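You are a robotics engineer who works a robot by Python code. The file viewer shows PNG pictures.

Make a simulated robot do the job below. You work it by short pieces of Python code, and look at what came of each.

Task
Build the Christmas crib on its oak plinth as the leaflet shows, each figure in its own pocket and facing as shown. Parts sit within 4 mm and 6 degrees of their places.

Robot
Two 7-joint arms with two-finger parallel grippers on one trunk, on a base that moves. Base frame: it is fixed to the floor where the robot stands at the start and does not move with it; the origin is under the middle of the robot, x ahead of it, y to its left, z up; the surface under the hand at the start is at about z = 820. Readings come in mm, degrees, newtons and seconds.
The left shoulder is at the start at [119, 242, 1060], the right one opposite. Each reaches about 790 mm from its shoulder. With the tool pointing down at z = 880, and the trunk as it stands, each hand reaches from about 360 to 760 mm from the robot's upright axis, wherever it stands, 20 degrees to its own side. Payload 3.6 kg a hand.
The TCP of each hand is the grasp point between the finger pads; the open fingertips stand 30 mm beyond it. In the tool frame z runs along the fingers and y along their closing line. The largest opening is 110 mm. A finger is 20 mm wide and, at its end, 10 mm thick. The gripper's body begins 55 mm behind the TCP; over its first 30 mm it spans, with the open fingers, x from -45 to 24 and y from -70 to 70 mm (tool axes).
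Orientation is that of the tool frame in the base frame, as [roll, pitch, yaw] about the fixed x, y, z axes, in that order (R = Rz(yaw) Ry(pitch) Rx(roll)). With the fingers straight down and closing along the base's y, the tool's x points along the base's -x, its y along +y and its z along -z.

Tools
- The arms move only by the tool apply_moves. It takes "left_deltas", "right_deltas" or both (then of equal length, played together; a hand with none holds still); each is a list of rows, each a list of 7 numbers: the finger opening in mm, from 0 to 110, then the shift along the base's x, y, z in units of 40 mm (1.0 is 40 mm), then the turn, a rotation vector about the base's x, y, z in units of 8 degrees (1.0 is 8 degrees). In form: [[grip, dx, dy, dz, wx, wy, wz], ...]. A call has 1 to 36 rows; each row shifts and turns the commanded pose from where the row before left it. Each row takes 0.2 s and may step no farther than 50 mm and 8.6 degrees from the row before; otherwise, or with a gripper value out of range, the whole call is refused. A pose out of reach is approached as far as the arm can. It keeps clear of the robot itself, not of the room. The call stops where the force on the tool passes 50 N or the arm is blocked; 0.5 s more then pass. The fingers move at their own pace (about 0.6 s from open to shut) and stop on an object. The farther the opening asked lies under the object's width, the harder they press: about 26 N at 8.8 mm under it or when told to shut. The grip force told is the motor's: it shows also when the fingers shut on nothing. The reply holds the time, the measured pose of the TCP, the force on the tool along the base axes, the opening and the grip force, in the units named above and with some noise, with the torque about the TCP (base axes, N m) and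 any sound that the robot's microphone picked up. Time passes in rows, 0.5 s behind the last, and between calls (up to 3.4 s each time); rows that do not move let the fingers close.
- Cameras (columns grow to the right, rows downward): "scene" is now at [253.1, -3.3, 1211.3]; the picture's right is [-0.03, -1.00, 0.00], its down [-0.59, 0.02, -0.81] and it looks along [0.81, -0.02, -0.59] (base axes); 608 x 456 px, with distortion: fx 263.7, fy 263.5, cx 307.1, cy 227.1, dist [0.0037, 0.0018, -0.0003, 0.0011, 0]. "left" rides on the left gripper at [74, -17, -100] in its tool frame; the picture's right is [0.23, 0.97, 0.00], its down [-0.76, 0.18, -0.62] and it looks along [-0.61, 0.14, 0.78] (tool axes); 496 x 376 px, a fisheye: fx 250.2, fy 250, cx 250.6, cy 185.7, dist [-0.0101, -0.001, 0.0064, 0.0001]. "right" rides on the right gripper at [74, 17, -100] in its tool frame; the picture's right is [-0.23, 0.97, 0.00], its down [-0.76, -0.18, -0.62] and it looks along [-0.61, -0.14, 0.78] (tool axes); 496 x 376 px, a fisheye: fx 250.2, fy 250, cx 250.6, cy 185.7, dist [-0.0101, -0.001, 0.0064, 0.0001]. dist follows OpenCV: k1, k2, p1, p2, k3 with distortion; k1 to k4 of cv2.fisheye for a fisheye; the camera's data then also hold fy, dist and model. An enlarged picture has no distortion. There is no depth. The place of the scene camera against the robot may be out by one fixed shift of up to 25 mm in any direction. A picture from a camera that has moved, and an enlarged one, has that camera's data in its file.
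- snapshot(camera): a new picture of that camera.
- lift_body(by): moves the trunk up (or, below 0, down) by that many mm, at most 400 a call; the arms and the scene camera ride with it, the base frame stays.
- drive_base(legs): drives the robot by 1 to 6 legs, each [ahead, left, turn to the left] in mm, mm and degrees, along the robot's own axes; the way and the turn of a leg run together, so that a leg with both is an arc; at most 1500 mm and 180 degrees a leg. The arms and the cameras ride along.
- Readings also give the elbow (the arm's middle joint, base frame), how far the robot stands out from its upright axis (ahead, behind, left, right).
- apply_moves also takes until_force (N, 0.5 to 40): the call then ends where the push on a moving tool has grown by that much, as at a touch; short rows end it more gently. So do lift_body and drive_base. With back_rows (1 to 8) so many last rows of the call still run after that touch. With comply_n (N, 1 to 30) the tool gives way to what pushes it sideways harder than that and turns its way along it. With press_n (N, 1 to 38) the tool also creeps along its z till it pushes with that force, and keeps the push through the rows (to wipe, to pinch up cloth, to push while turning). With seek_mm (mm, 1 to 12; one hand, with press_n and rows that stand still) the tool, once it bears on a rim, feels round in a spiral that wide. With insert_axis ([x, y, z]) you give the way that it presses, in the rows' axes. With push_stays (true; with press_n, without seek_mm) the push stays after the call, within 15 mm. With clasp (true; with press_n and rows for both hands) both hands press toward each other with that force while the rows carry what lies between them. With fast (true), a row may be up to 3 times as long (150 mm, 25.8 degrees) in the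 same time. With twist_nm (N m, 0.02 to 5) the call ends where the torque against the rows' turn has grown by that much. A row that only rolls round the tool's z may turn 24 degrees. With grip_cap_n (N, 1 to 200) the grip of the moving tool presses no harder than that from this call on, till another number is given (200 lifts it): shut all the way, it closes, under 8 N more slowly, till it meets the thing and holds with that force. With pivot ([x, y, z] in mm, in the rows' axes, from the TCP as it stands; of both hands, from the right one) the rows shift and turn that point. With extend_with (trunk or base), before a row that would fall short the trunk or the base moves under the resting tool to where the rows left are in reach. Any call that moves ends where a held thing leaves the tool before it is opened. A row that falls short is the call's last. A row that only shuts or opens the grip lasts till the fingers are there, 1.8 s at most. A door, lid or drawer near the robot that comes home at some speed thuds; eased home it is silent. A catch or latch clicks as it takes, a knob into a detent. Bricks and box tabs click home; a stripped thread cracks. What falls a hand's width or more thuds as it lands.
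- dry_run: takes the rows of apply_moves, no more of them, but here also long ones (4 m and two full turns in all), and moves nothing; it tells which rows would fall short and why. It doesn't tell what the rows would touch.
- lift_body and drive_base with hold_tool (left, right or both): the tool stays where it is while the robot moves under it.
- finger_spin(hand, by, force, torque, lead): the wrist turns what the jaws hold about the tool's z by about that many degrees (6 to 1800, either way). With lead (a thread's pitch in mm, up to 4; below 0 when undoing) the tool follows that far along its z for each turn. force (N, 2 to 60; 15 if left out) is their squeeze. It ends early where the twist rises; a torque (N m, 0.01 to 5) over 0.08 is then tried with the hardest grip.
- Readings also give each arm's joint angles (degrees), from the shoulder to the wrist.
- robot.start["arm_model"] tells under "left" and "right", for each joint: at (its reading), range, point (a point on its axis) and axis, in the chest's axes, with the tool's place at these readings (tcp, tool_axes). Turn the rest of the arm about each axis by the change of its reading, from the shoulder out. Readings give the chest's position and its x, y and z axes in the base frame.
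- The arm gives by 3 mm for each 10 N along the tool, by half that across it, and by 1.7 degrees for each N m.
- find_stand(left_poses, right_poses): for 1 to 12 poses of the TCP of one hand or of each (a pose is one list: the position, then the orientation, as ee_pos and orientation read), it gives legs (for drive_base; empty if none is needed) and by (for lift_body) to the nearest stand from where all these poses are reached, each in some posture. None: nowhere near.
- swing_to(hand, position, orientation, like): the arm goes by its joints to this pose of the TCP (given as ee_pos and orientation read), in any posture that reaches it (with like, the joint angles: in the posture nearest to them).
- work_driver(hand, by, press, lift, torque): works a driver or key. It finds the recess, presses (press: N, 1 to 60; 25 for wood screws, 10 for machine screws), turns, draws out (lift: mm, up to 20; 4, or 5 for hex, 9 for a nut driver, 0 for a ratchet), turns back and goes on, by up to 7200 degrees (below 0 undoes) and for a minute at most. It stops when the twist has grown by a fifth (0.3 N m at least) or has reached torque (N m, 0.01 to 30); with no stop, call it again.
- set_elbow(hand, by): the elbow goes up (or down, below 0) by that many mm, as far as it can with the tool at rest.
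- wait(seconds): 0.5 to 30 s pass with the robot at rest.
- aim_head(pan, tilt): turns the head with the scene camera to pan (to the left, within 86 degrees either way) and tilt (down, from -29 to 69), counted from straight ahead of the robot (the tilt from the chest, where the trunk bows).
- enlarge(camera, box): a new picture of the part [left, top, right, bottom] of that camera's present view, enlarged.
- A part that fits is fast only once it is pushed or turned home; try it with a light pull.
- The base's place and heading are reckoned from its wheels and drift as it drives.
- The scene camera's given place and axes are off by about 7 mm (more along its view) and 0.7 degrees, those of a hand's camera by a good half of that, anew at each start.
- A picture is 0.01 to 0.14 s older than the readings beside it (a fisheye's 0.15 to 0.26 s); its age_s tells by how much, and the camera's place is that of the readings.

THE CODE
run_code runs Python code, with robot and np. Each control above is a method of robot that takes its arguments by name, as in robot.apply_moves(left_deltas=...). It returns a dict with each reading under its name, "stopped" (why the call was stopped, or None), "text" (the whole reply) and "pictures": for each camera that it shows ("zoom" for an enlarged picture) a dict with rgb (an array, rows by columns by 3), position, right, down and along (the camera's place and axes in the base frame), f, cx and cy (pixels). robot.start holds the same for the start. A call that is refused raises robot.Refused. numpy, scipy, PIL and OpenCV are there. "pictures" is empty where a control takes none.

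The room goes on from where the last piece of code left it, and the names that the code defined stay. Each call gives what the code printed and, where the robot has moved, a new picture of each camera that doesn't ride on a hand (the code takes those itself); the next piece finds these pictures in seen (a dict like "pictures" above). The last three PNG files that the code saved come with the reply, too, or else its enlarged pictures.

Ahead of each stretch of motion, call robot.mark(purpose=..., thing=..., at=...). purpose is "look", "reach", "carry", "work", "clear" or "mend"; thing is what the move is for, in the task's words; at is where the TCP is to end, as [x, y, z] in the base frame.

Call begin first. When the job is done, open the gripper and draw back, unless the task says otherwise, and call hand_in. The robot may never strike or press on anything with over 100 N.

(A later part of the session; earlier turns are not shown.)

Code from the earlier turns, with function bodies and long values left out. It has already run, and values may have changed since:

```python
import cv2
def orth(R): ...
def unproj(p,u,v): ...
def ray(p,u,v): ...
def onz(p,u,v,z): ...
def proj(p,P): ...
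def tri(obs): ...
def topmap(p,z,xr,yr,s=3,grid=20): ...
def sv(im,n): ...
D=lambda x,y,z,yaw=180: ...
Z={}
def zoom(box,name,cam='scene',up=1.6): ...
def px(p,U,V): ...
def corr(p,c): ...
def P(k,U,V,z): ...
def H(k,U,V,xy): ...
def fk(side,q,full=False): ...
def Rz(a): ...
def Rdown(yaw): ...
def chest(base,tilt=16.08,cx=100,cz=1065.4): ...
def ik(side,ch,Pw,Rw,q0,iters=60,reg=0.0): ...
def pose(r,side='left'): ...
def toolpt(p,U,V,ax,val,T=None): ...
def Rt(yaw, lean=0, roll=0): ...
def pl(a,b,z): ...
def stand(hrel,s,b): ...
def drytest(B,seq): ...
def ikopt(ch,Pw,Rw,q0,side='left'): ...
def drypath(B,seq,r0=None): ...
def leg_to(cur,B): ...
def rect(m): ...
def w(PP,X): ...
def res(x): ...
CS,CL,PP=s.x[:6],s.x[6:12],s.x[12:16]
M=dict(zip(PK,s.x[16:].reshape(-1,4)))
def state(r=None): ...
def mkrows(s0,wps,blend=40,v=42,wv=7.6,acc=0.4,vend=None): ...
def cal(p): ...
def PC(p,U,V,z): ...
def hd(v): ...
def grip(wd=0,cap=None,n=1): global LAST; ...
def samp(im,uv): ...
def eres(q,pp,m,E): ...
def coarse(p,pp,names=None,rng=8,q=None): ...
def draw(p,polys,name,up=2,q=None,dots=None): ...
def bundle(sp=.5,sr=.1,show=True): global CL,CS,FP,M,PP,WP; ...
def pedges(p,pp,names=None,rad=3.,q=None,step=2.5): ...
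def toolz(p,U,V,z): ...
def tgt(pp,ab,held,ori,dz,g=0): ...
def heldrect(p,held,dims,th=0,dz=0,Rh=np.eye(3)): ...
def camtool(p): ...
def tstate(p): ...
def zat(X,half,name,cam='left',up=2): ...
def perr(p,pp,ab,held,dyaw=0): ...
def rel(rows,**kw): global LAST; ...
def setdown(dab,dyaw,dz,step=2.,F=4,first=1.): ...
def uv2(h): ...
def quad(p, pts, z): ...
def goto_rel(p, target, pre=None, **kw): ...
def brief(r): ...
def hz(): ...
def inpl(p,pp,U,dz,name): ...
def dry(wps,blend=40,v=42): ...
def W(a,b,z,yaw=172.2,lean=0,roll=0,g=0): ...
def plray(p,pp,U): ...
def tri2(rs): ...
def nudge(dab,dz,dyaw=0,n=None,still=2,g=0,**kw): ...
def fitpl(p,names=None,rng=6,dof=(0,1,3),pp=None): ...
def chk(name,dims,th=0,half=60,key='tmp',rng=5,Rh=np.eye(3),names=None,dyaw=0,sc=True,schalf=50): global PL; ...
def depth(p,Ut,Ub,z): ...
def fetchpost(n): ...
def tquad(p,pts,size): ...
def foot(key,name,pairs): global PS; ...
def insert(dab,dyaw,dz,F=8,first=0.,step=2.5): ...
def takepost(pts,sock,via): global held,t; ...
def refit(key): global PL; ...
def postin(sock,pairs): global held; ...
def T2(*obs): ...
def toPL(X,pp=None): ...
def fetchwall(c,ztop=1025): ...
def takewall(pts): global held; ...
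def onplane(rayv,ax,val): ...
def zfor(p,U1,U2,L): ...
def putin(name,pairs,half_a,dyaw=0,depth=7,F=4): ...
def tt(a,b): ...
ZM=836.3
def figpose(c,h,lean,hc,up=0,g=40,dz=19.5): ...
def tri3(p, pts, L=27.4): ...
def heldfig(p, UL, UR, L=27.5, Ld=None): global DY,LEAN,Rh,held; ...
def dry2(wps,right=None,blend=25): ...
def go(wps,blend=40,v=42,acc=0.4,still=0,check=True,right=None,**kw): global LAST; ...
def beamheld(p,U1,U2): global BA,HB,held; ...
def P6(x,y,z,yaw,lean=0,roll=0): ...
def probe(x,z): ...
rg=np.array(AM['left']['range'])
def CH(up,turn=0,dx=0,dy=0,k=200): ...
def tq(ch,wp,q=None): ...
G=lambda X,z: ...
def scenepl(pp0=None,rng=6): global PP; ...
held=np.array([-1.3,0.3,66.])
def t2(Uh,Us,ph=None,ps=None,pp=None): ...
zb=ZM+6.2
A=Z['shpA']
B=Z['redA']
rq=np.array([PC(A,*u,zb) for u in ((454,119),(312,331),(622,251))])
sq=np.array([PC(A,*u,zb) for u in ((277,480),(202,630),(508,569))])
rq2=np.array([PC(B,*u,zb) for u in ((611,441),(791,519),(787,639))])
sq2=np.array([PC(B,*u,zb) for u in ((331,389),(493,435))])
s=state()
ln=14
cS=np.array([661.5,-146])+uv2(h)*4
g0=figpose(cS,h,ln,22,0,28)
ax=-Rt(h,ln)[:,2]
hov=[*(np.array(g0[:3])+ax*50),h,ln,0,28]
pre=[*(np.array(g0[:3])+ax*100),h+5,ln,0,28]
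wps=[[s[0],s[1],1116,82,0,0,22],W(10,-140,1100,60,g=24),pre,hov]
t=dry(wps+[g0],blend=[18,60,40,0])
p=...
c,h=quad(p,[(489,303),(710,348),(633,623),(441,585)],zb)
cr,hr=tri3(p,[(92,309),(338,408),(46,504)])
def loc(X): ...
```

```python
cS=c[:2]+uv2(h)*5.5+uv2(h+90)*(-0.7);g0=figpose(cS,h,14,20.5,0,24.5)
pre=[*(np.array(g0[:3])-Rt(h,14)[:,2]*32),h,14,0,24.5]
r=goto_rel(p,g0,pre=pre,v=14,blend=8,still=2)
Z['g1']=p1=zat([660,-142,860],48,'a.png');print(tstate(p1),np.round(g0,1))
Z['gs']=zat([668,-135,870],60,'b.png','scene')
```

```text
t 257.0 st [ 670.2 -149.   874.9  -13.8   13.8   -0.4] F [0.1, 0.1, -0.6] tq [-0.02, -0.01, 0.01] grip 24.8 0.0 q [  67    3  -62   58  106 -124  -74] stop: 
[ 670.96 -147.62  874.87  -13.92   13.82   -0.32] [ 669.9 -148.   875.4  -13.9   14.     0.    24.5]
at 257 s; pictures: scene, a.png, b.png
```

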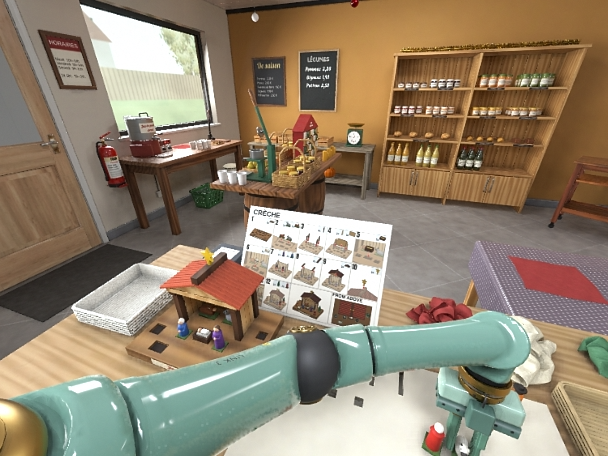

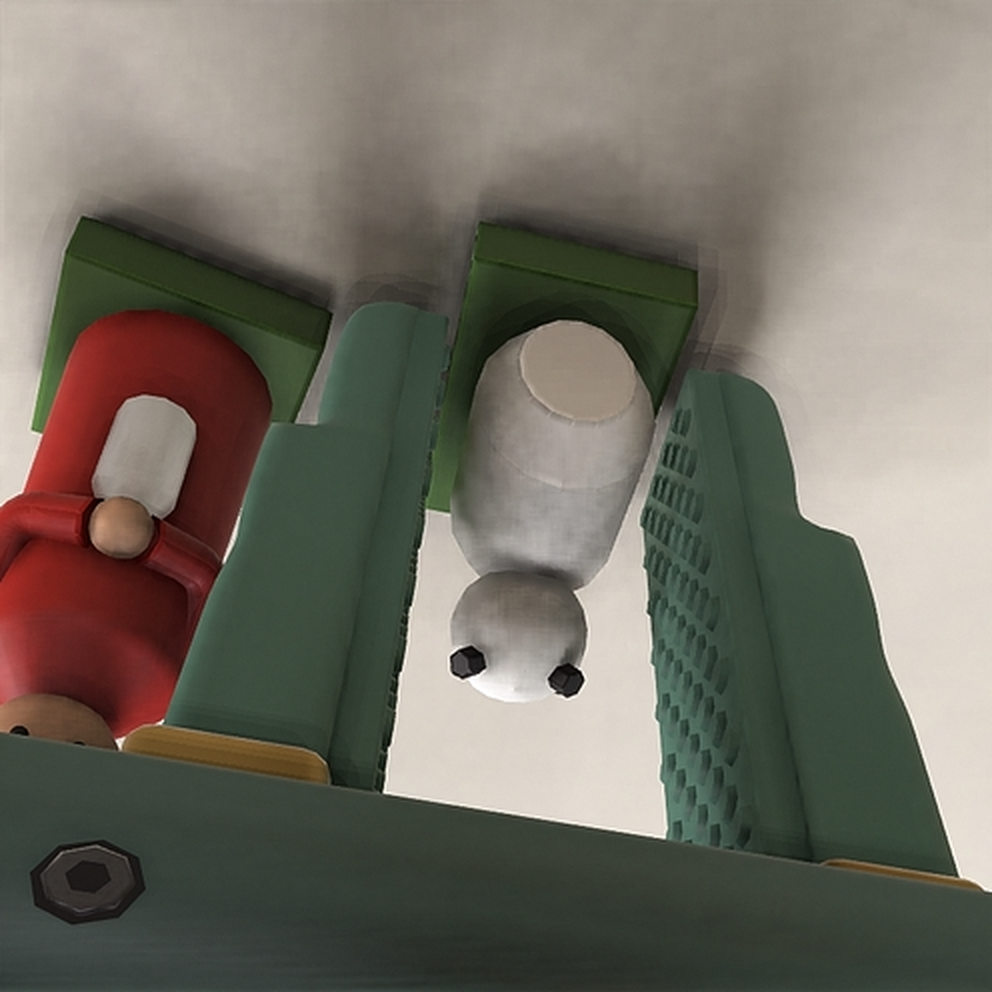

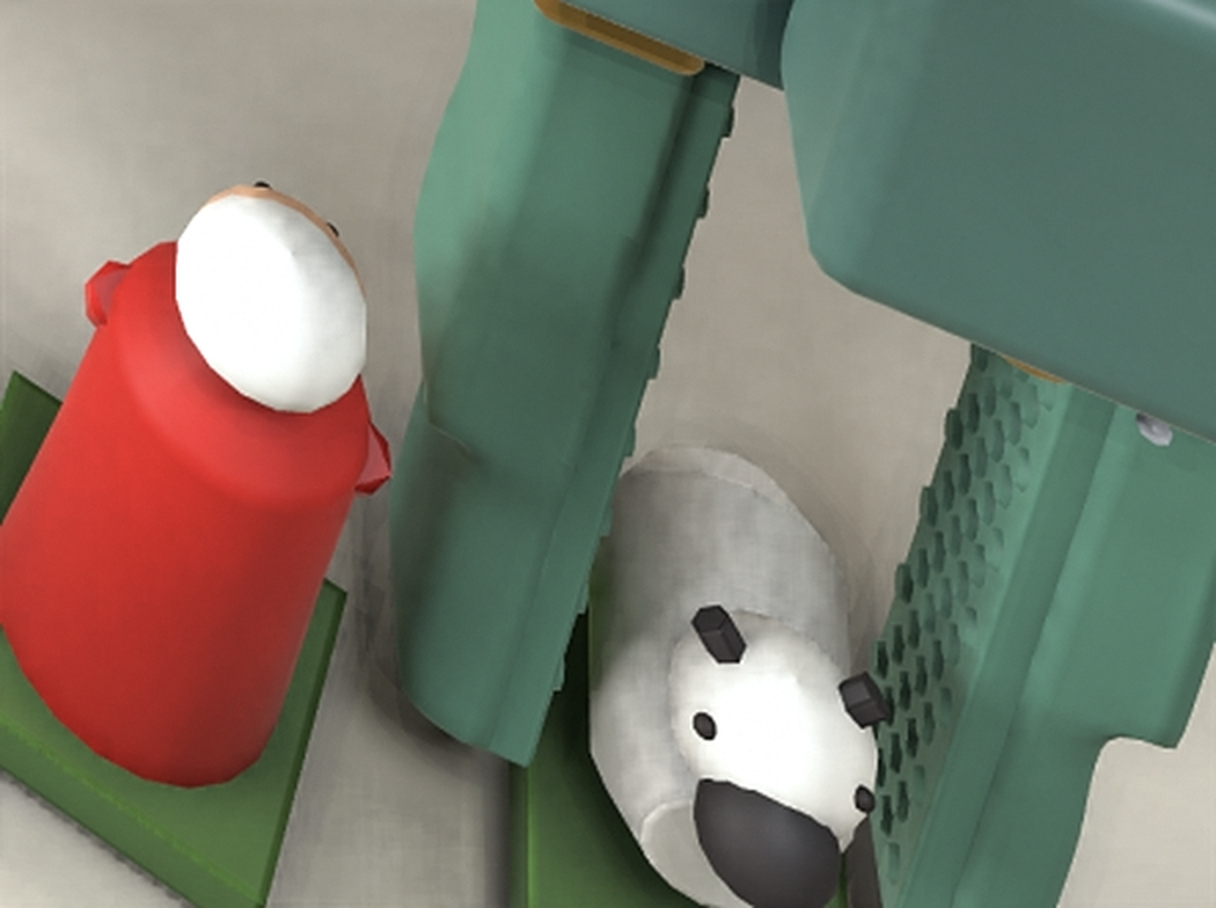

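```python
r=grip(0,15)
r=rel([[0,0,0,0]])
Z['g2']=p=zat([664,-144,855],40,'a.png');print(tstate(p))
```

```text
t 258.1 st [ 670.1 -148.9  875.   -13.8   14.3   -0.3] F [-1.4, 1.0, 2.0] tq [0.04, 0.0, 0.04] grip 17.7 14.8 q [  68    2  -62   57  107 -124  -75] stop: 
t 258.5 st [ 670.1 -149.2  875.   -13.9   14.2   -0.2] F [-0.9, 1.5, 1.4] tq [0.0, -0.01, 0.02] grip 17.7 15.9 q [  68    2  -62   57  107 -124  -74] stop: 
[ 670.13 -148.89  874.41  -13.77   14.17   -0.17]
at 259 s; pictures: scene, a.png
```

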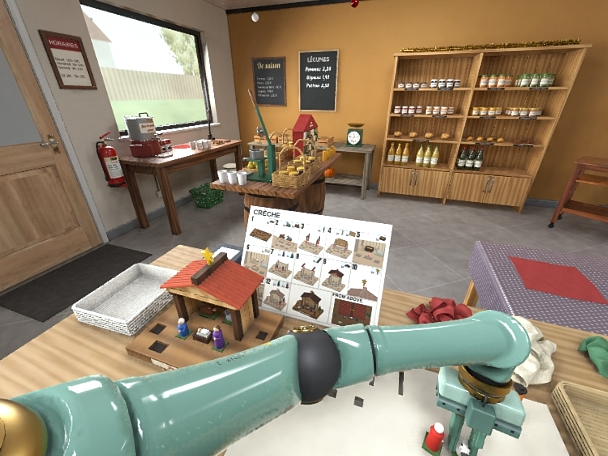

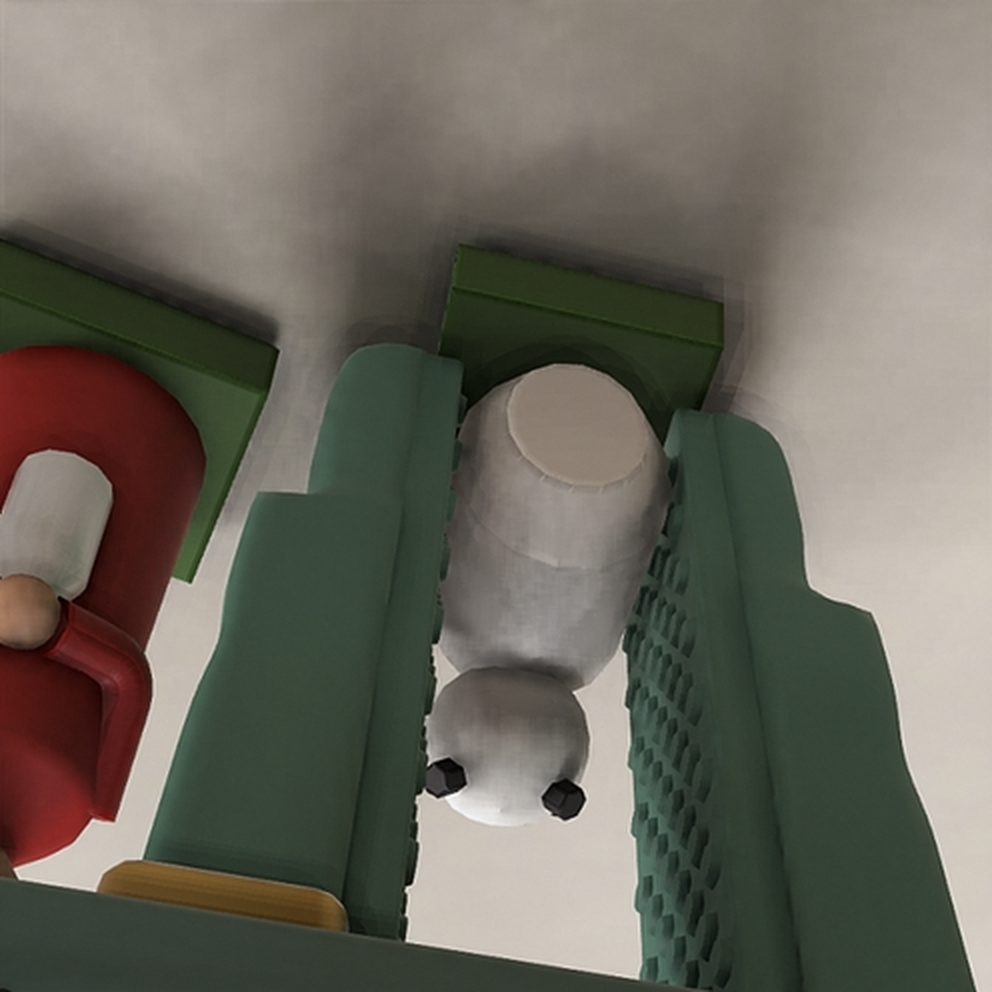

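```python
heldfig(p,(459,243),(723,303),23.9,37.8)
PL=np.array([817,405,848,-7.85])
e=tgt(PL,M['sheep'],held,(82.15+DY,LEAN,-0.2),8);print(np.round(e,1),toPL(e[:3]))
s=state();u=s[:3]-Rt(*s[3:6])[:,2]*88
eb=toPL(e[:3])
wps=[[*u,-12,LEAN,0,0],[690,110,968,70,LEAN,0,0],W(-108,-110,968,82,LEAN),W(-98,eb[1],950,82,LEAN),[*e[:2],e[2]+22,*e[3:]],e]
robot.mark(purpose='carry',thing='sheep',at=[float(e[0]),float(e[1]),float(e[2]-12)])
r=go(wps,blend=[30,60,60,35,10],still=3)
if r: print(chk('sheep',(37.8,23.9),0,45,key='h',Rh=Rh,schalf=45))
```

```text
z 836.8 held [-1.83  0.07 39.25] lean 14.17 yaw offset 0.09
[744.7 511.6 893.6  82.2  14.2  -0.2   0. ] [-86.22  95.73  45.61]
t 264.2 st [744.3 514.7 895.5  82.1  13.7  -0.3] F [0.3, -0.1, -0.8] tq [-0.02, -0.01, -0.05] grip 17.7 15.4 q [ 53 103 -83  82 142 -67 -86] stop: 
wide [816.98 408.5  846.98  -7.44] 70 0.19
near [816.63 408.34 846.98  -7.44] 28 0.33
move [ -1.58  -0.77 -11.33] in plinth axes [ -1.47  -0.97 -11.33] tool yaw 82.07 plinth yaw -7.44
[ -1.47  -0.97 -11.33]
at 264 s; pictures: scene, a.png, b.png
```

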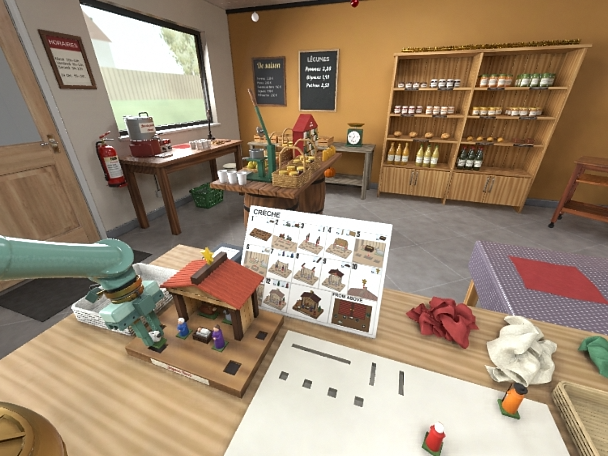

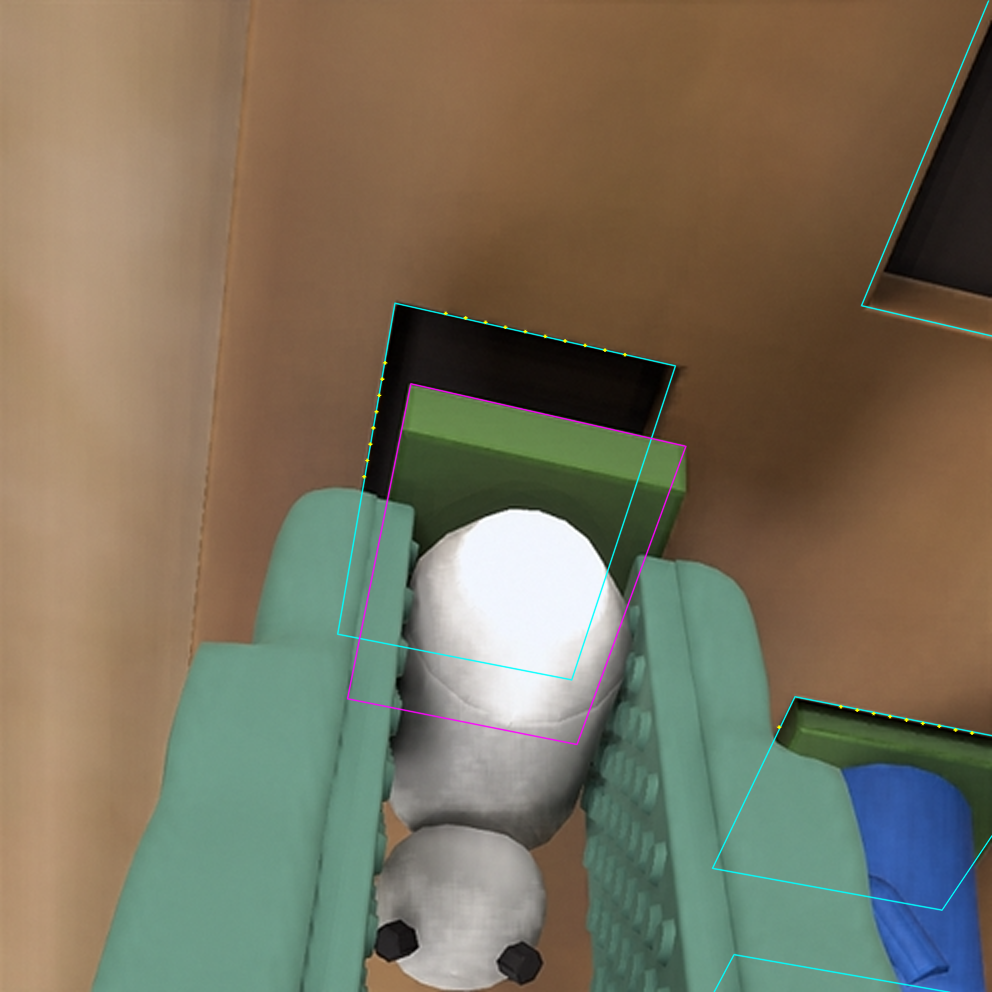

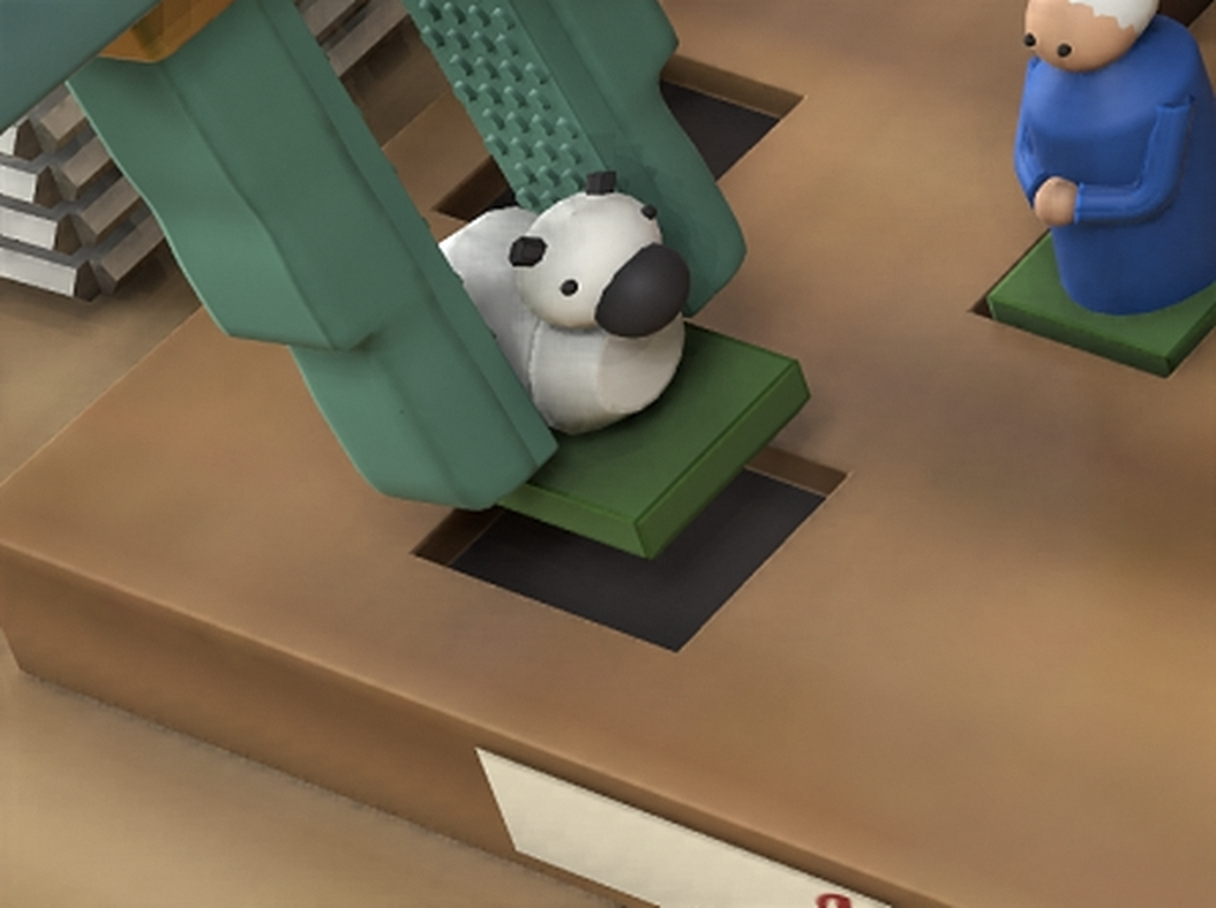

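```python
PS=scenepl()
def agree(hB,hP,sB,sP,lo=2,hi=16):
    # each entry: (pixel, (da,db)) offsets of that corner from the centre
    ph,ps=Z['h'],Z['hs']
    cen=lambda p,pp,L,z:np.mean([onplane(plray(p,pp,U),2,z)[:2]-np.array(o) for U,o in L],0)
    best=None
    for dz in np.arange(lo,hi,.1):
        o1=cen(ph,PL,hB,dz)-cen(ph,PL,hP,0);o2=cen(ps,PS,sB,dz)-cen(ps,PS,sP,0);d=np.linalg.norm(o1-o2)
        if best is None or d<best[0]: best=(d,dz,o1,o2)
    ang=lambda p,pp,L,z:(hd(onplane(plray(p,pp,L[1][0]),2,z)[:2]-onplane(plray(p,pp,L[0][0]),2,z)[:2])-hd(np.array(L[1][1])-np.array(L[0][1]))+180)%360-180
    dz=best[1];print('miss %.2f dz %.1f'%best[:2],best[2],best[3],'angles hand',round(ang(ph,PL,hB,dz),1),round(ang(ph,PL,hP,0),1),'scene',round(ang(ps,PS,sB,dz),1),round(ang(ps,PS,sP,0),1))
    return (best[2]+best[3])/2,dz,best[0]
A_,B_=11.95,18.9;PA,PB=12.75,19.75
o,dz,miss=agree([((411,384),(-A_,B_)),((685,446),(A_,B_))],[((395,303),(-PA,PB)),((678,366),(PA,PB))],[((651,559),(-A_,-B_)),((808,397),(A_,-B_))],[((677,652),(-PA,-PB)),((852,473),(PA,-PB))])
print(o,dz)
```

```text
scene wide [812.41 402.77 849.52  -7.92] 196 0.19
miss 0.47 dz 12.2 [1.41 1.42] [0.97 1.58] angles hand -0.6 0.1 scene 0.6 -0.8
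[1.19 1.5 ] 12.20000000000001
at 264 s; pictures: 1047_zoom.png
```

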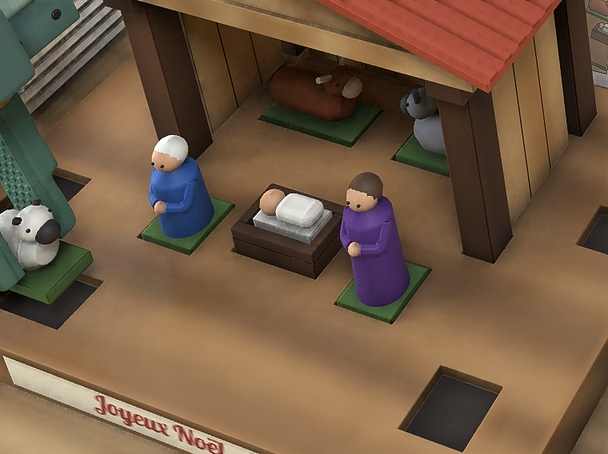

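```python
r=insert([-1.2,-1.35],0.2,dz+8,F=4,first=dz-4,step=2)
Z['h']=zat(w(PL,[-86,84,0]),45,'a.png')
Z['hs']=zat(w(PP,[-86,84,10]),45,'b.png','scene')
```

```text
t 266.4 st [744.1 512.1 879.9  82.6  13.9  -0.3] F [-0.3, -0.1, 1.2] tq [0.04, 0.04, 0.01] grip 17.7 15.3 q [ 52 101 -85  81 142 -64 -87] stop: stopped in row 8 (left hand): the force on the tool changed by as much as was asked; the commanded pose now li
sank 16.0
at 266 s; pictures: scene, a.png, b.png
```

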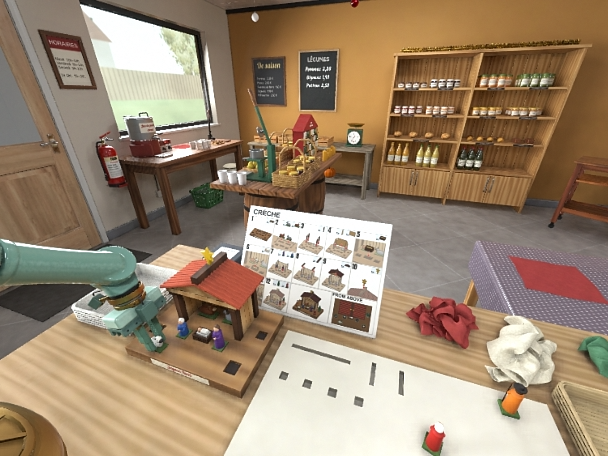

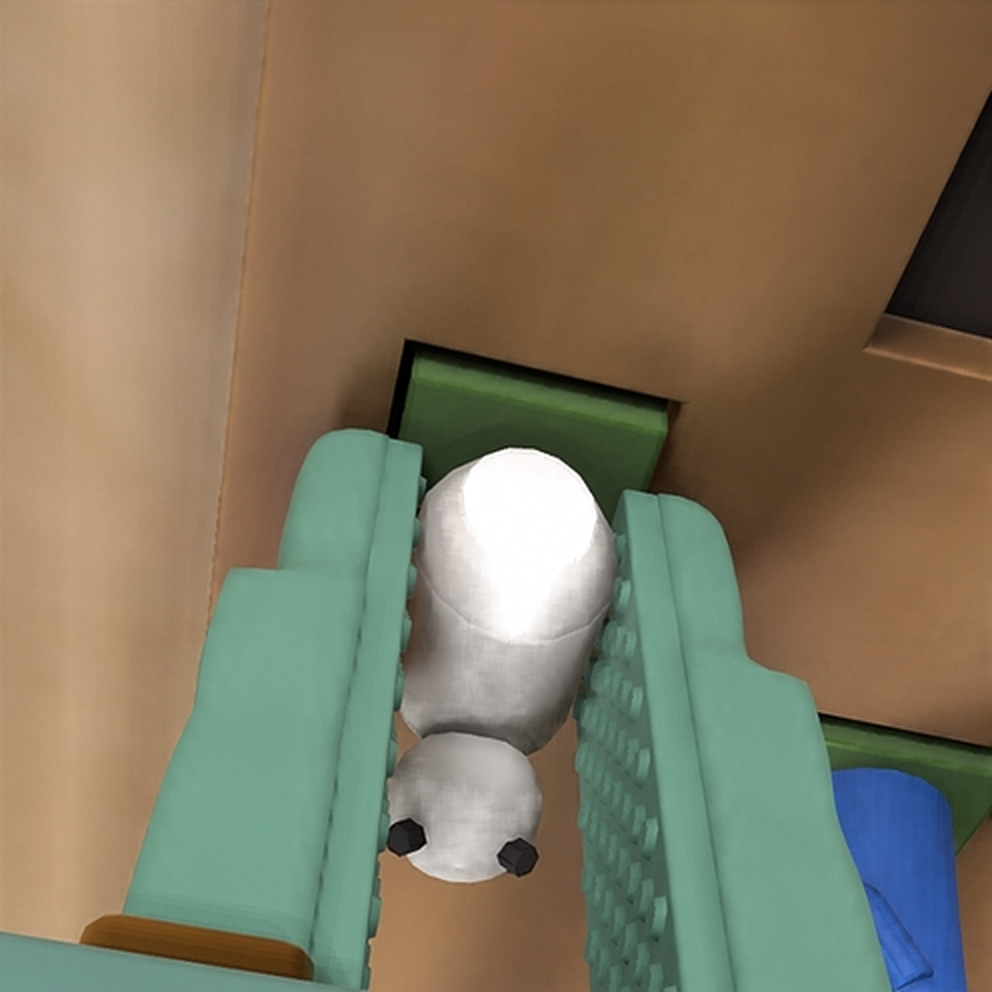

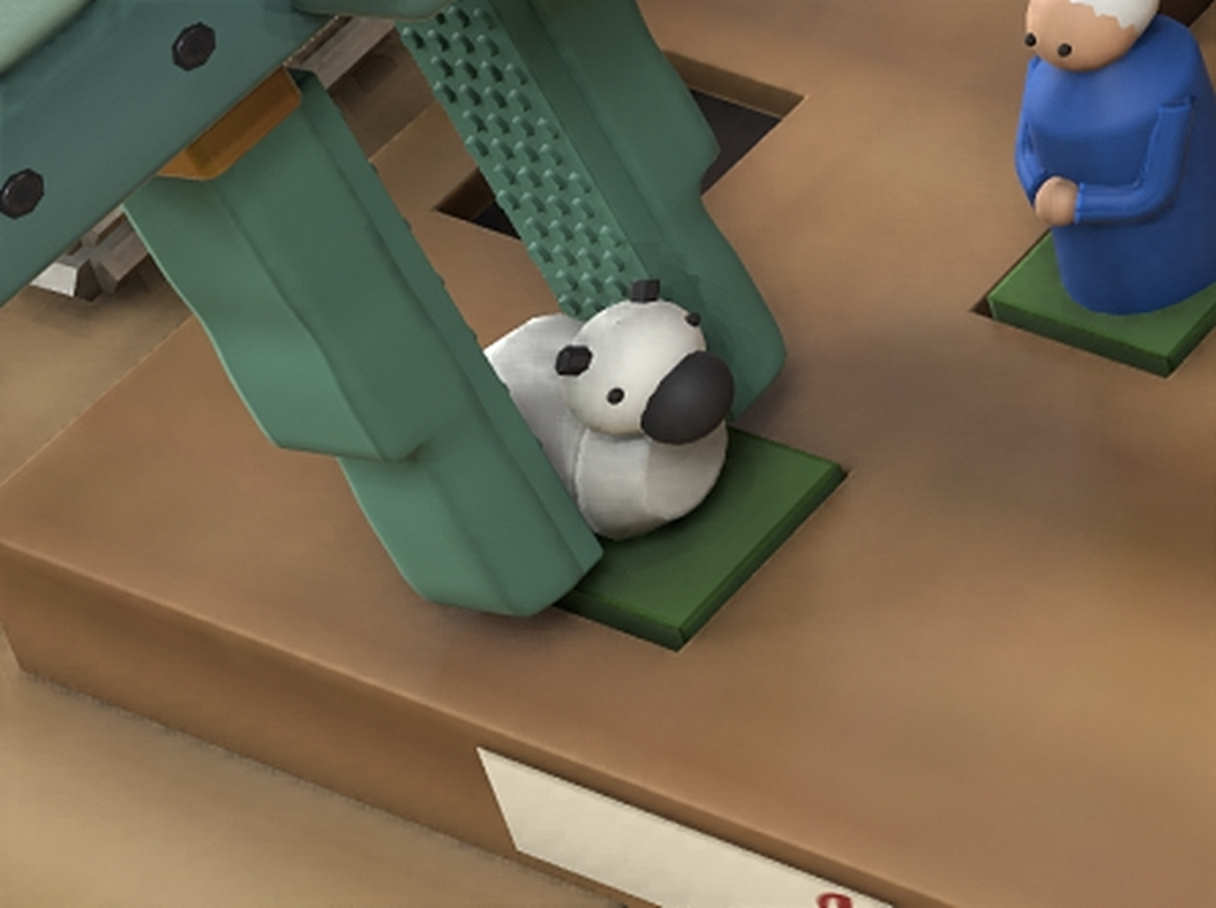

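```python
s=state();Z['gb']=p=zat(s[:3]+[0,20,70],130,'a.png','scene')
def boxes(p,T,R,BX,name):
    polys=[]
    for (x0,x1,y0,y1,z0,z1),col in BX:
        for z in (z0,z1): polys.append((np.array([[x0,y0,z],[x1,y0,z],[x1,y1,z],[x0,y1,z]])@R.T+T,col))
    draw(p,polys,name)
T,R=p['tool'];Ts=w(PS,toPL(T))
boxes(p,Ts,R,[((-24,24,-58,58,-55,-70),(255,0,255)),((-45,-24,-25,25,-55,-85),(0,255,255))],'b.png')
```

```text
at 266 s; pictures: a.png, b.png
```

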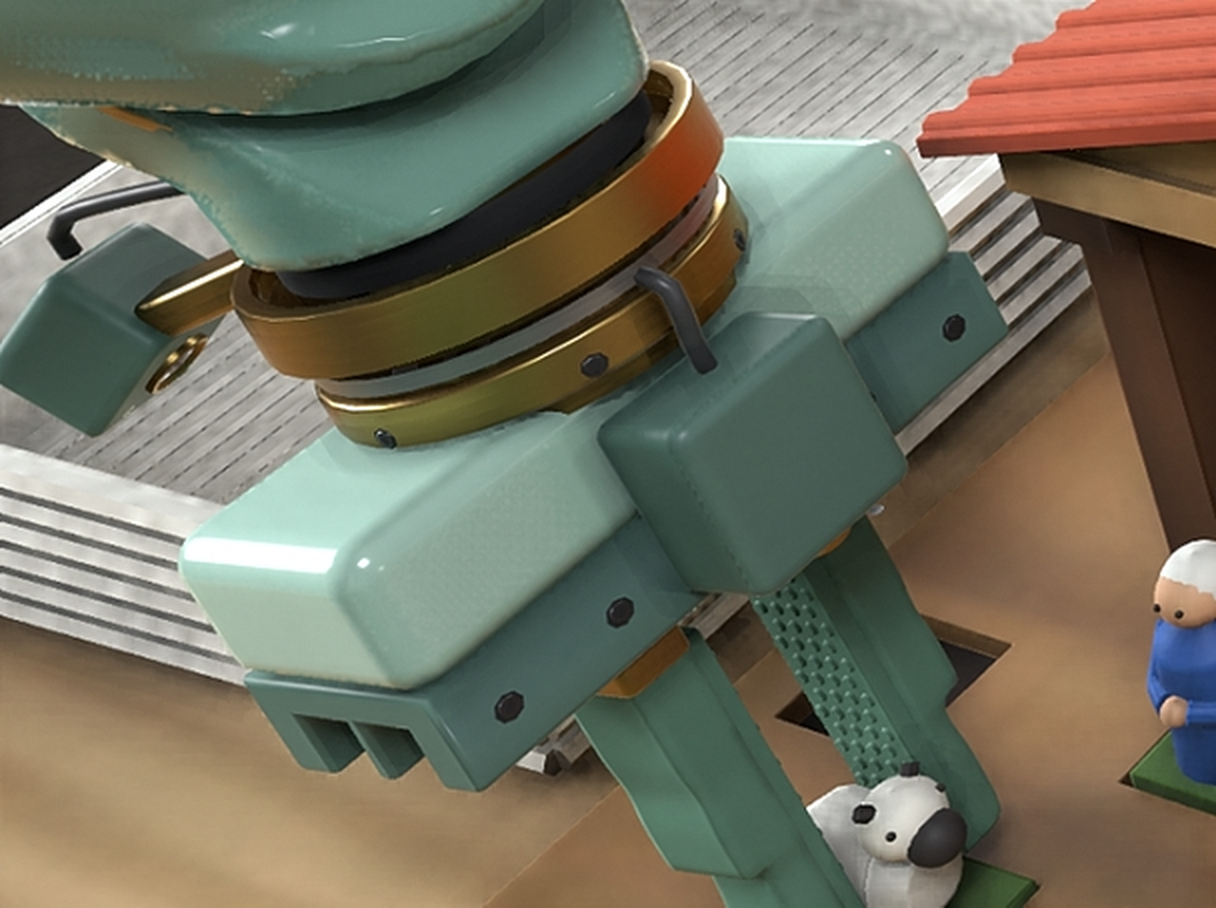

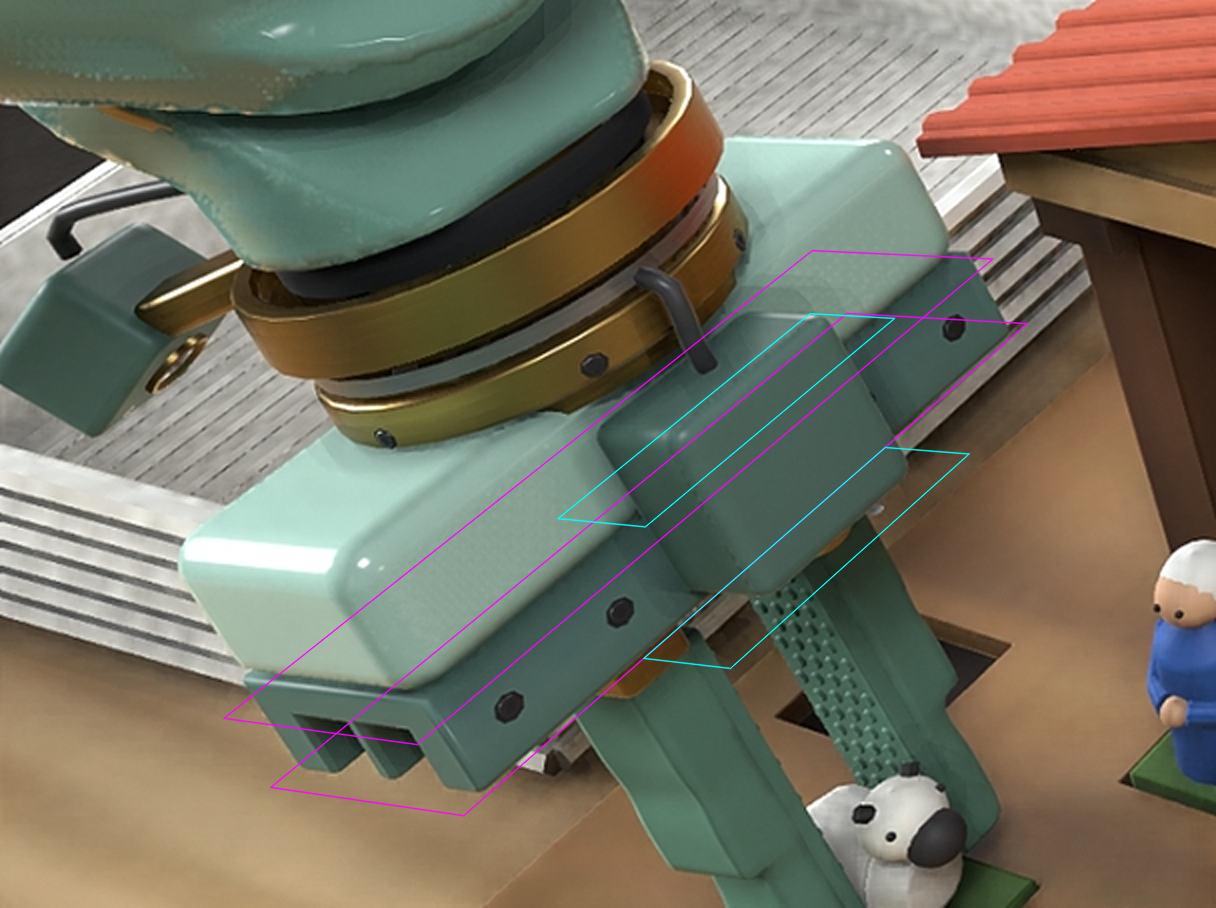

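```python
rp_=robot.snapshot(camera='right')['pictures']['right'];rp_['cam']='right'
sv(cv2.resize(np.asarray(rp_['rgb']).astype('uint8'),None,fx=2.5,fy=2.5,interpolation=cv2.INTER_CUBIC),'a.png')
print(rp_['position'],rp_['along'])
ps_=Z['shepS'];q=np.array([PC(ps_,*u,zb+1.5) for u in ((314,436),(411,715),(745,812))]);print(q,hd(q[0]-q[1]),hd(q[2]-q[1])+90,(q[0]+q[2])/2,np.linalg.norm(q[0]-q[1]),np.linalg.norm(q[2]-q[1]))
print('staff foot',PC(ps_,392,484,zb+1.5)-(q[0]+q[2])/2)
print([k for k in Z])
```

```text
[ 367.6 -314.2 1307.4] [ 0.46 -0.42 -0.78]
[[ 771.49 -248.16  844.  ]
 [ 744.66 -246.05  844.  ]
 [ 741.46 -273.14  844.  ]] -4.492305615004299 -6.734296203904847 [ 756.47 -260.65  844.  ] 26.90937809868019 27.274263119199144
staff foot [11.43  6.89  0.  ]
['s1', 's2', 's3', 'l1', 'r1', 'l2', 's4', 's5', 's6', 's7', 'l3', 'r2', 'l4', 's8', 's9', 's10', 'a1', 'a2', 'a3', 'p1', 'p2', 'p3', 'o1', 'o2', 'o3', 'o4', 'o5', 'o6', 'o7', 'o6b', 'o8', 'o9', 'o10', 'o11', 'o12', 'd1', 'd2', 'd3', 'd4', 'd4w', 'd4s', 'tmp', 'd5', 'd5w', 'q1', 'q2', 'q3', 'q4', 'q4w', 'q4s', 'q5', 'q5w', 'q5s', 'q6', 'q6w', 'q6s', 'g', 'h', 'hw', 'hs', 'tmpw', 'tmps', 'w0', 'gs', 'rm', 'bb', 'ms', 'ra', 'g2', 'roofS0', 'cr', 'roofS1', 'crS', 'sw', 'swE', 'g1', 'treeA', 'redA', 'g3', 'h3', 'gw', 'shpA', 'figS', 'shepS', 'gb']
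at 266 s; pictures: a.png
```

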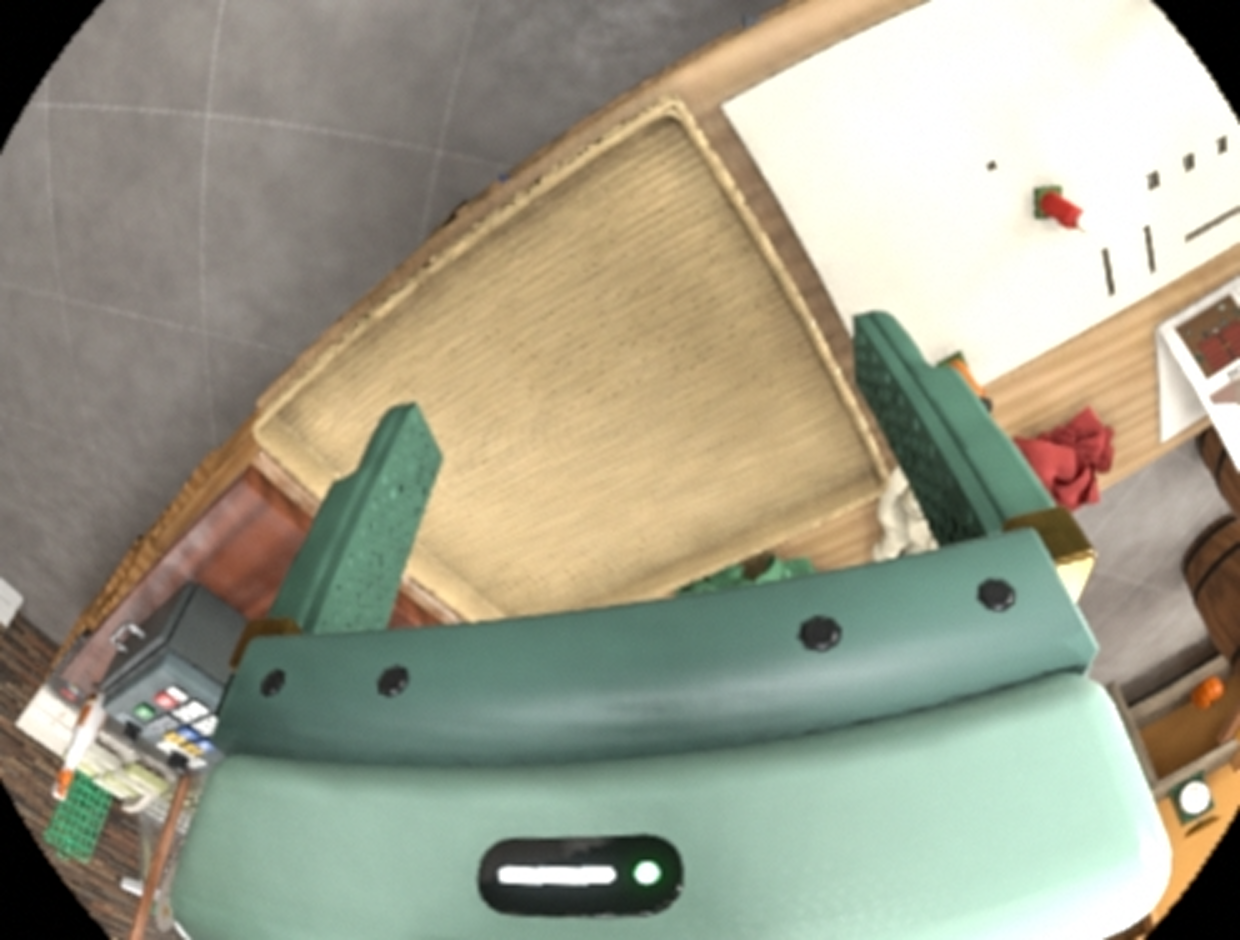

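```python
def CH2(B,up=150):
    f=np.interp(up,[0,150],[1,46/102]);return chest(B,tilt=16.5*f,cx=102*f,cz=1059.5+up)
def tq2(ch,wp,q):
    q,e=ikopt(ch,wp[:3],Rt(*wp[3:6]),np.array(q,float));return f"{np.round(q).astype(int)} e{e:.1f} m{(np.minimum(q-rg[:,0],rg[:,1]-q)).min():.0f}"
def FP(ab,yaw,ln,hc): X=w(PL,[ab[0],ab[1],0]);g=figpose(X,yaw,ln,hc);g[2]+=8;return g
qa=[70,5,-62,58,107,-124,-60];qb=[60,95,-85,81,142,-70,0];qc=[78,59,-88,129,104,-102,0]
for B,up in (((196,-40,-45),150),((190,-90,-40),150),((185,-120,-37),100),((190,-70,-29),0),((195,-30,-37),50),((180,-150,-29),100)):
    ch=CH2(B,up);print(B,up,'shoulder',(ch[0]@[19.3,241.7,0]+ch[1]).round())
    for ln in (16,22):
        print('  shep',ln,tq2(ch,figpose([757,-261],-5.5,ln,42),qa),'| place',tq2(ch,FP(M['shep'],172,ln,42),qb))
    for hh_ in (-45,0,45,90): print('  tree',hh_,tq2(ch,figpose([548,126],hh_,25,45),qc))
    print('  tree place',tq2(ch,FP(M['tree'],262,25,45),[80,60,-90,100,120,-100,150]))
    print('  red',tq2(ch,figpose([662,-102],-26,10,42),qa),tq2(ch,FP(M['red'],172,10,42),[80,60,-90,100,120,-100,80]))
```

```text
(196, -40, -45) 150 shoulder [ 413.   85. 1207.]
  shep 16 [  73   30  -66   60  120 -117  -76] e0.0 m44 | place [ 115  124 -113   46  121  -77  -21] e0.1 m23
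  shep 22 [  73   27  -64   51  126 -122  -79] e0.0 m38 | place [ 120  129 -108   50  116  -76  -23] e0.0 m18
  tree -45 [  25   99  -61  144  105  -88 -106] e0.1 m0
  tree 0 [ 33 110 -76 139 111 -59 -98] e0.0 m5
  tree 45 [ 36 120 -92 140 113 -30 -88] e0.0 m4
  tree 90 [  51  127 -116  144   74  -11  -33] e7.3 m0
  tree place [ 35 104 -67 100  98 -80 158] e0.1 m14
  red [  73   63  -84  116  114 -101  -78] e0.0 m28 [ 37 126 -95 114 108 -21  23] e0.0 m21
(190, -90, -40) 150 shoulder [ 395.   53. 1207.]
  shep 16 [  73   31  -69   63  121 -117  -78] e0.0 m43 | place [ 148  107 -119   12  106  -85  -37] e5.9 m10
  shep 22 [  74   28  -67   53  127 -122  -81] e0.0 m37 | place [ 147  111 -108   14  102  -84  -40] e0.7 m12
  tree -45 [  30  101  -66  141  105  -88 -115] e0.1 m3
  tree 0 [  40  111  -80  134  115  -66 -106] e0.0 m10
  tree 45 [ 47 120 -96 134 121 -43 -94] e0.0 m10
  tree 90 [  42  126 -107  140  113   -9  -74] e0.0 m4
  tree place [ 43  99 -69  93  97 -83 150] e0.0 m22
  red [  73   65  -84  116  114 -101  -83] e0.0 m28 [ 52 122 -97 106 113 -36  18] e0.0 m25
(185, -120, -37) 100 shoulder [ 397.   23. 1156.]
  shep 16 [  85   37  -79   74  132 -117  -73] e0.0 m32 | place [ 135  102 -120   11  124  -86  -37] e18.0 m9
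  shep 22 [  84   35  -76   67  138 -123  -74] e0.0 m26 | place [ 135  104 -116   11  125  -85  -41] e12.6 m9
  tree -45 [  67  110  -87  144  118 -104 -120] e5.6 m0
  tree 0 [  58  120  -84  137  126  -81 -109] e0.0 m7
  tree 45 [ 63 131 -96 135 131 -63 -95] e0.0 m9
  tree 90 [  53  140 -104  140  134  -30  -86] e0.1 m4
  tree place [ 52 103 -67  94 101 -90 145] e0.0 m27
  red [  86   69  -88  123  122 -106  -82] e0.0 m21 [ 73 127 -95 104 117 -58  17] e0.0 m20
(190, -70, -29) 0 shoulder [ 413.   83. 1054.]
  shep 16 [ 105   20  -82   66  146 -127  -63] e0.0 m18 | place [ 121  109  -85   52  119 -108   -3] e0.0 m38
  shep 22 [ 104   17  -80   59  153 -133  -63] e0.0 m11 | place [ 124  113  -87   56  118 -102   -5] e0.0 m34
  tree -45 [ 163   85 -147  144  164 -136  -86] e33.5 m0
  tree 0 [  40  124  -38  144  152  -88 -102] e9.3 m0
  tree 45 [ 73 128 -68 144 152 -87 -72] e12.2 m0
  tree 90 [ 78 142 -79 144 150 -71 -54] e39.2 m0
  tree place [  26  105  -18  105  118 -113  160] e0.1 m12
  red [ 120   50 -100  121  142 -108  -73] e0.0 m22 [ 98 124 -79 117 124 -99  45] e0.0 m23
(195, -30, -37) 50 shoulder [ 422.  102. 1105.]
  shep 16 [  94   24  -78   64  137 -123  -65] e0.0 m27 | place [120 123 -92  62 115 -99  -2] e0.0 m24
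  shep 22 [  93   21  -75   56  143 -129  -66] e0.0 m21 | place [119 126 -93  66 117 -91  -6] e0.0 m21
  tree -45 [ 122   92 -121  144  150 -128  -87] e33.3 m0
  tree 0 [ 44 115 -55 144 139 -83 -94] e16.4 m0
  tree 45 [ 52 129 -74 144 141 -60 -86] e22.5 m0
  tree 90 [ 50 139 -89 144 152 -38 -85] e50.2 m0
  tree place [  36  107  -42  108  111 -101  162] e0.1 m10
  red [ 105   55  -96  120  132 -106  -71] e0.0 m24 [ 91 132 -89 122 113 -82  43] e0.0 m15
(180, -150, -29) 100 shoulder [ 370.   21. 1156.]
  shep 16 [  86   27  -79   66  131 -120  -78] e0.0 m33 | place [ 116   92 -147   19  164  -74  -39] e31.1 m0
  shep 22 [  85   24  -76   57  137 -126  -78] e0.0 m27 | place [ 121   94 -147   20  164  -72  -43] e25.6 m0
  tree -45 [  45  103  -62  140  120 -105 -122] e0.0 m4
  tree 0 [  54  110  -74  132  130  -90 -107] e0.0 m12
  tree 45 [ 71 121 -93 130 132 -76 -87] e0.0 m14
  tree 90 [ 63 132 -97 137 127 -44 -69] e0.0 m7
  tree place [  56   90  -60   87   98 -102  144] e0.0 m28
  red [  90   61  -92  118  123 -107  -87] e0.0 m26 [ 80 116 -92  98 115 -69  21] e0.0 m31
at 266 s; pictures: none, as the robot has not moved
```

```python
DV=-320*np.array([0.122,0.9925]);s=state();u=s[:3]-Rt(*s[3:6])[:,2]*45
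wps=[[*u,82,14,0,27],W(-125,60,965,78,14,g=32),W(-125,-140,975,55,16,g=38),[765,54,978,-5.5,22,0,42]]
print(dry(wps,blend=[18,40,60]))
g0=figpose([757,-261],-5.5,22,42,0,42);sh_=lambda g:[g[0]-DV[0],g[1]-DV[1],*g[2:]]
pre=[*(np.array(g0[:3])-Rt(-5.5,22)[:,2]*55),-5.5,22,0,42];up_=[g0[0],g0[1],975,-5.5,22,0,0]
print(np.round(g0,1),dry(wps+[sh_(pre),sh_(g0)]))
c1=[690,-20,985,90,22,0,0];c2=[*(np.array(W(-125,128,0)[:2])+DV),975,172,22,0,0];print(np.round(c2))
print(dry(wps+[sh_(pre),sh_(g0),sh_(up_),sh_(c1),sh_(c2)]))
print(dry(wps+[sh_(pre),sh_(g0),sh_(up_),sh_(c1),sh_(c2),FP(M['shep'],172,22,42)]))
sc_=robot.snapshot(camera='scene')['pictures']['scene'];sc_['cam']='scene';print('leaflet right foot',onz(cal(sc_),376,338,820))
```

```text
every row is in reach
[ 765.5 -261.4  895.9   -5.5   22.     0.    42. ] every row is in reach
[670. 234. 975. 172.  22.   0.   0.]
every row is in reach
every row is in reach
leaflet right foot [893.34 -17.09 820.  ]
at 266 s; pictures: scene
```

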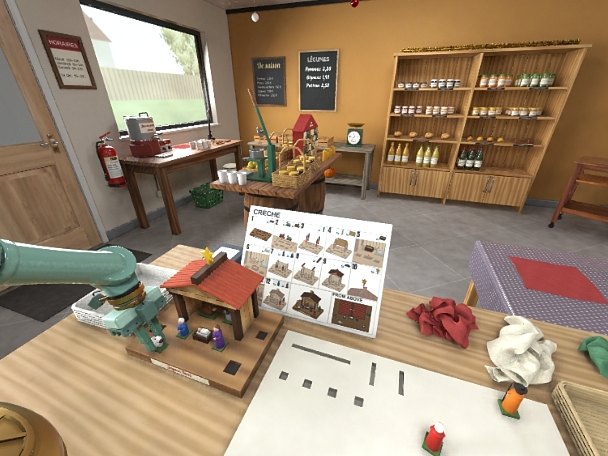

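```python
robot.mark(purpose='clear',thing='sheep',at=[float(x) for x in u])
grip(27)
robot.mark(purpose='reach',thing='shepherd',at=[float(x) for x in g0[:3]])
r=go(wps,blend=[18,40,60])
if r and not r['stopped']:
    B0=np.array(r['robot x, y, heading']);print(B0)
    leg=leg_to(B0,[B0[0]+DV[0],B0[1]+DV[1],B0[2]]);print(leg)
    r=robot.drive_base(legs=[leg]);LAST=r;brief(r);print(r['robot x, y, heading'])
    Z['g']=p=zat([757,-261,872],55,'a.png');print(tstate(p))
    Z['gs']=zat([757,-261,875],65,'b.png','scene')
```

```text
t 267.1 st [743.7 511.7 879.8  82.6  13.9  -0.2] F [-0.1, -0.1, -0.3] tq [0.05, 0.02, -0.02] grip 26.9 0.1 q [ 52 102 -85  81 142 -64 -87] stop: 
t 271.0 st [763.8  55.  976.7  -5.3  22.2  -0.1] F [0.3, 0.4, 0.3] tq [0.0, -0.01, -0.01] grip 41.2 0.1 q [  75   38  -63   78  145 -142  -63] stop: 
[206.1  78.5 -29. ]
[119.83038202351466, -296.7061865618891, 0.0]
t 273.5 st [ 725.2 -261.6  977.1   -5.9   22.2   -0. ] F [-0.1, -0.2, 0.1] tq [0.01, -0.03, -0.05] grip 41.2 0.1 q [  75   38  -63   78  145 -142  -63] stop: 
[164.6, -232.9, -29.0]
[ 724.53 -262.08  975.11   -5.88   22.1    -0.08]
at 273 s; pictures: scene, a.png, b.png
```

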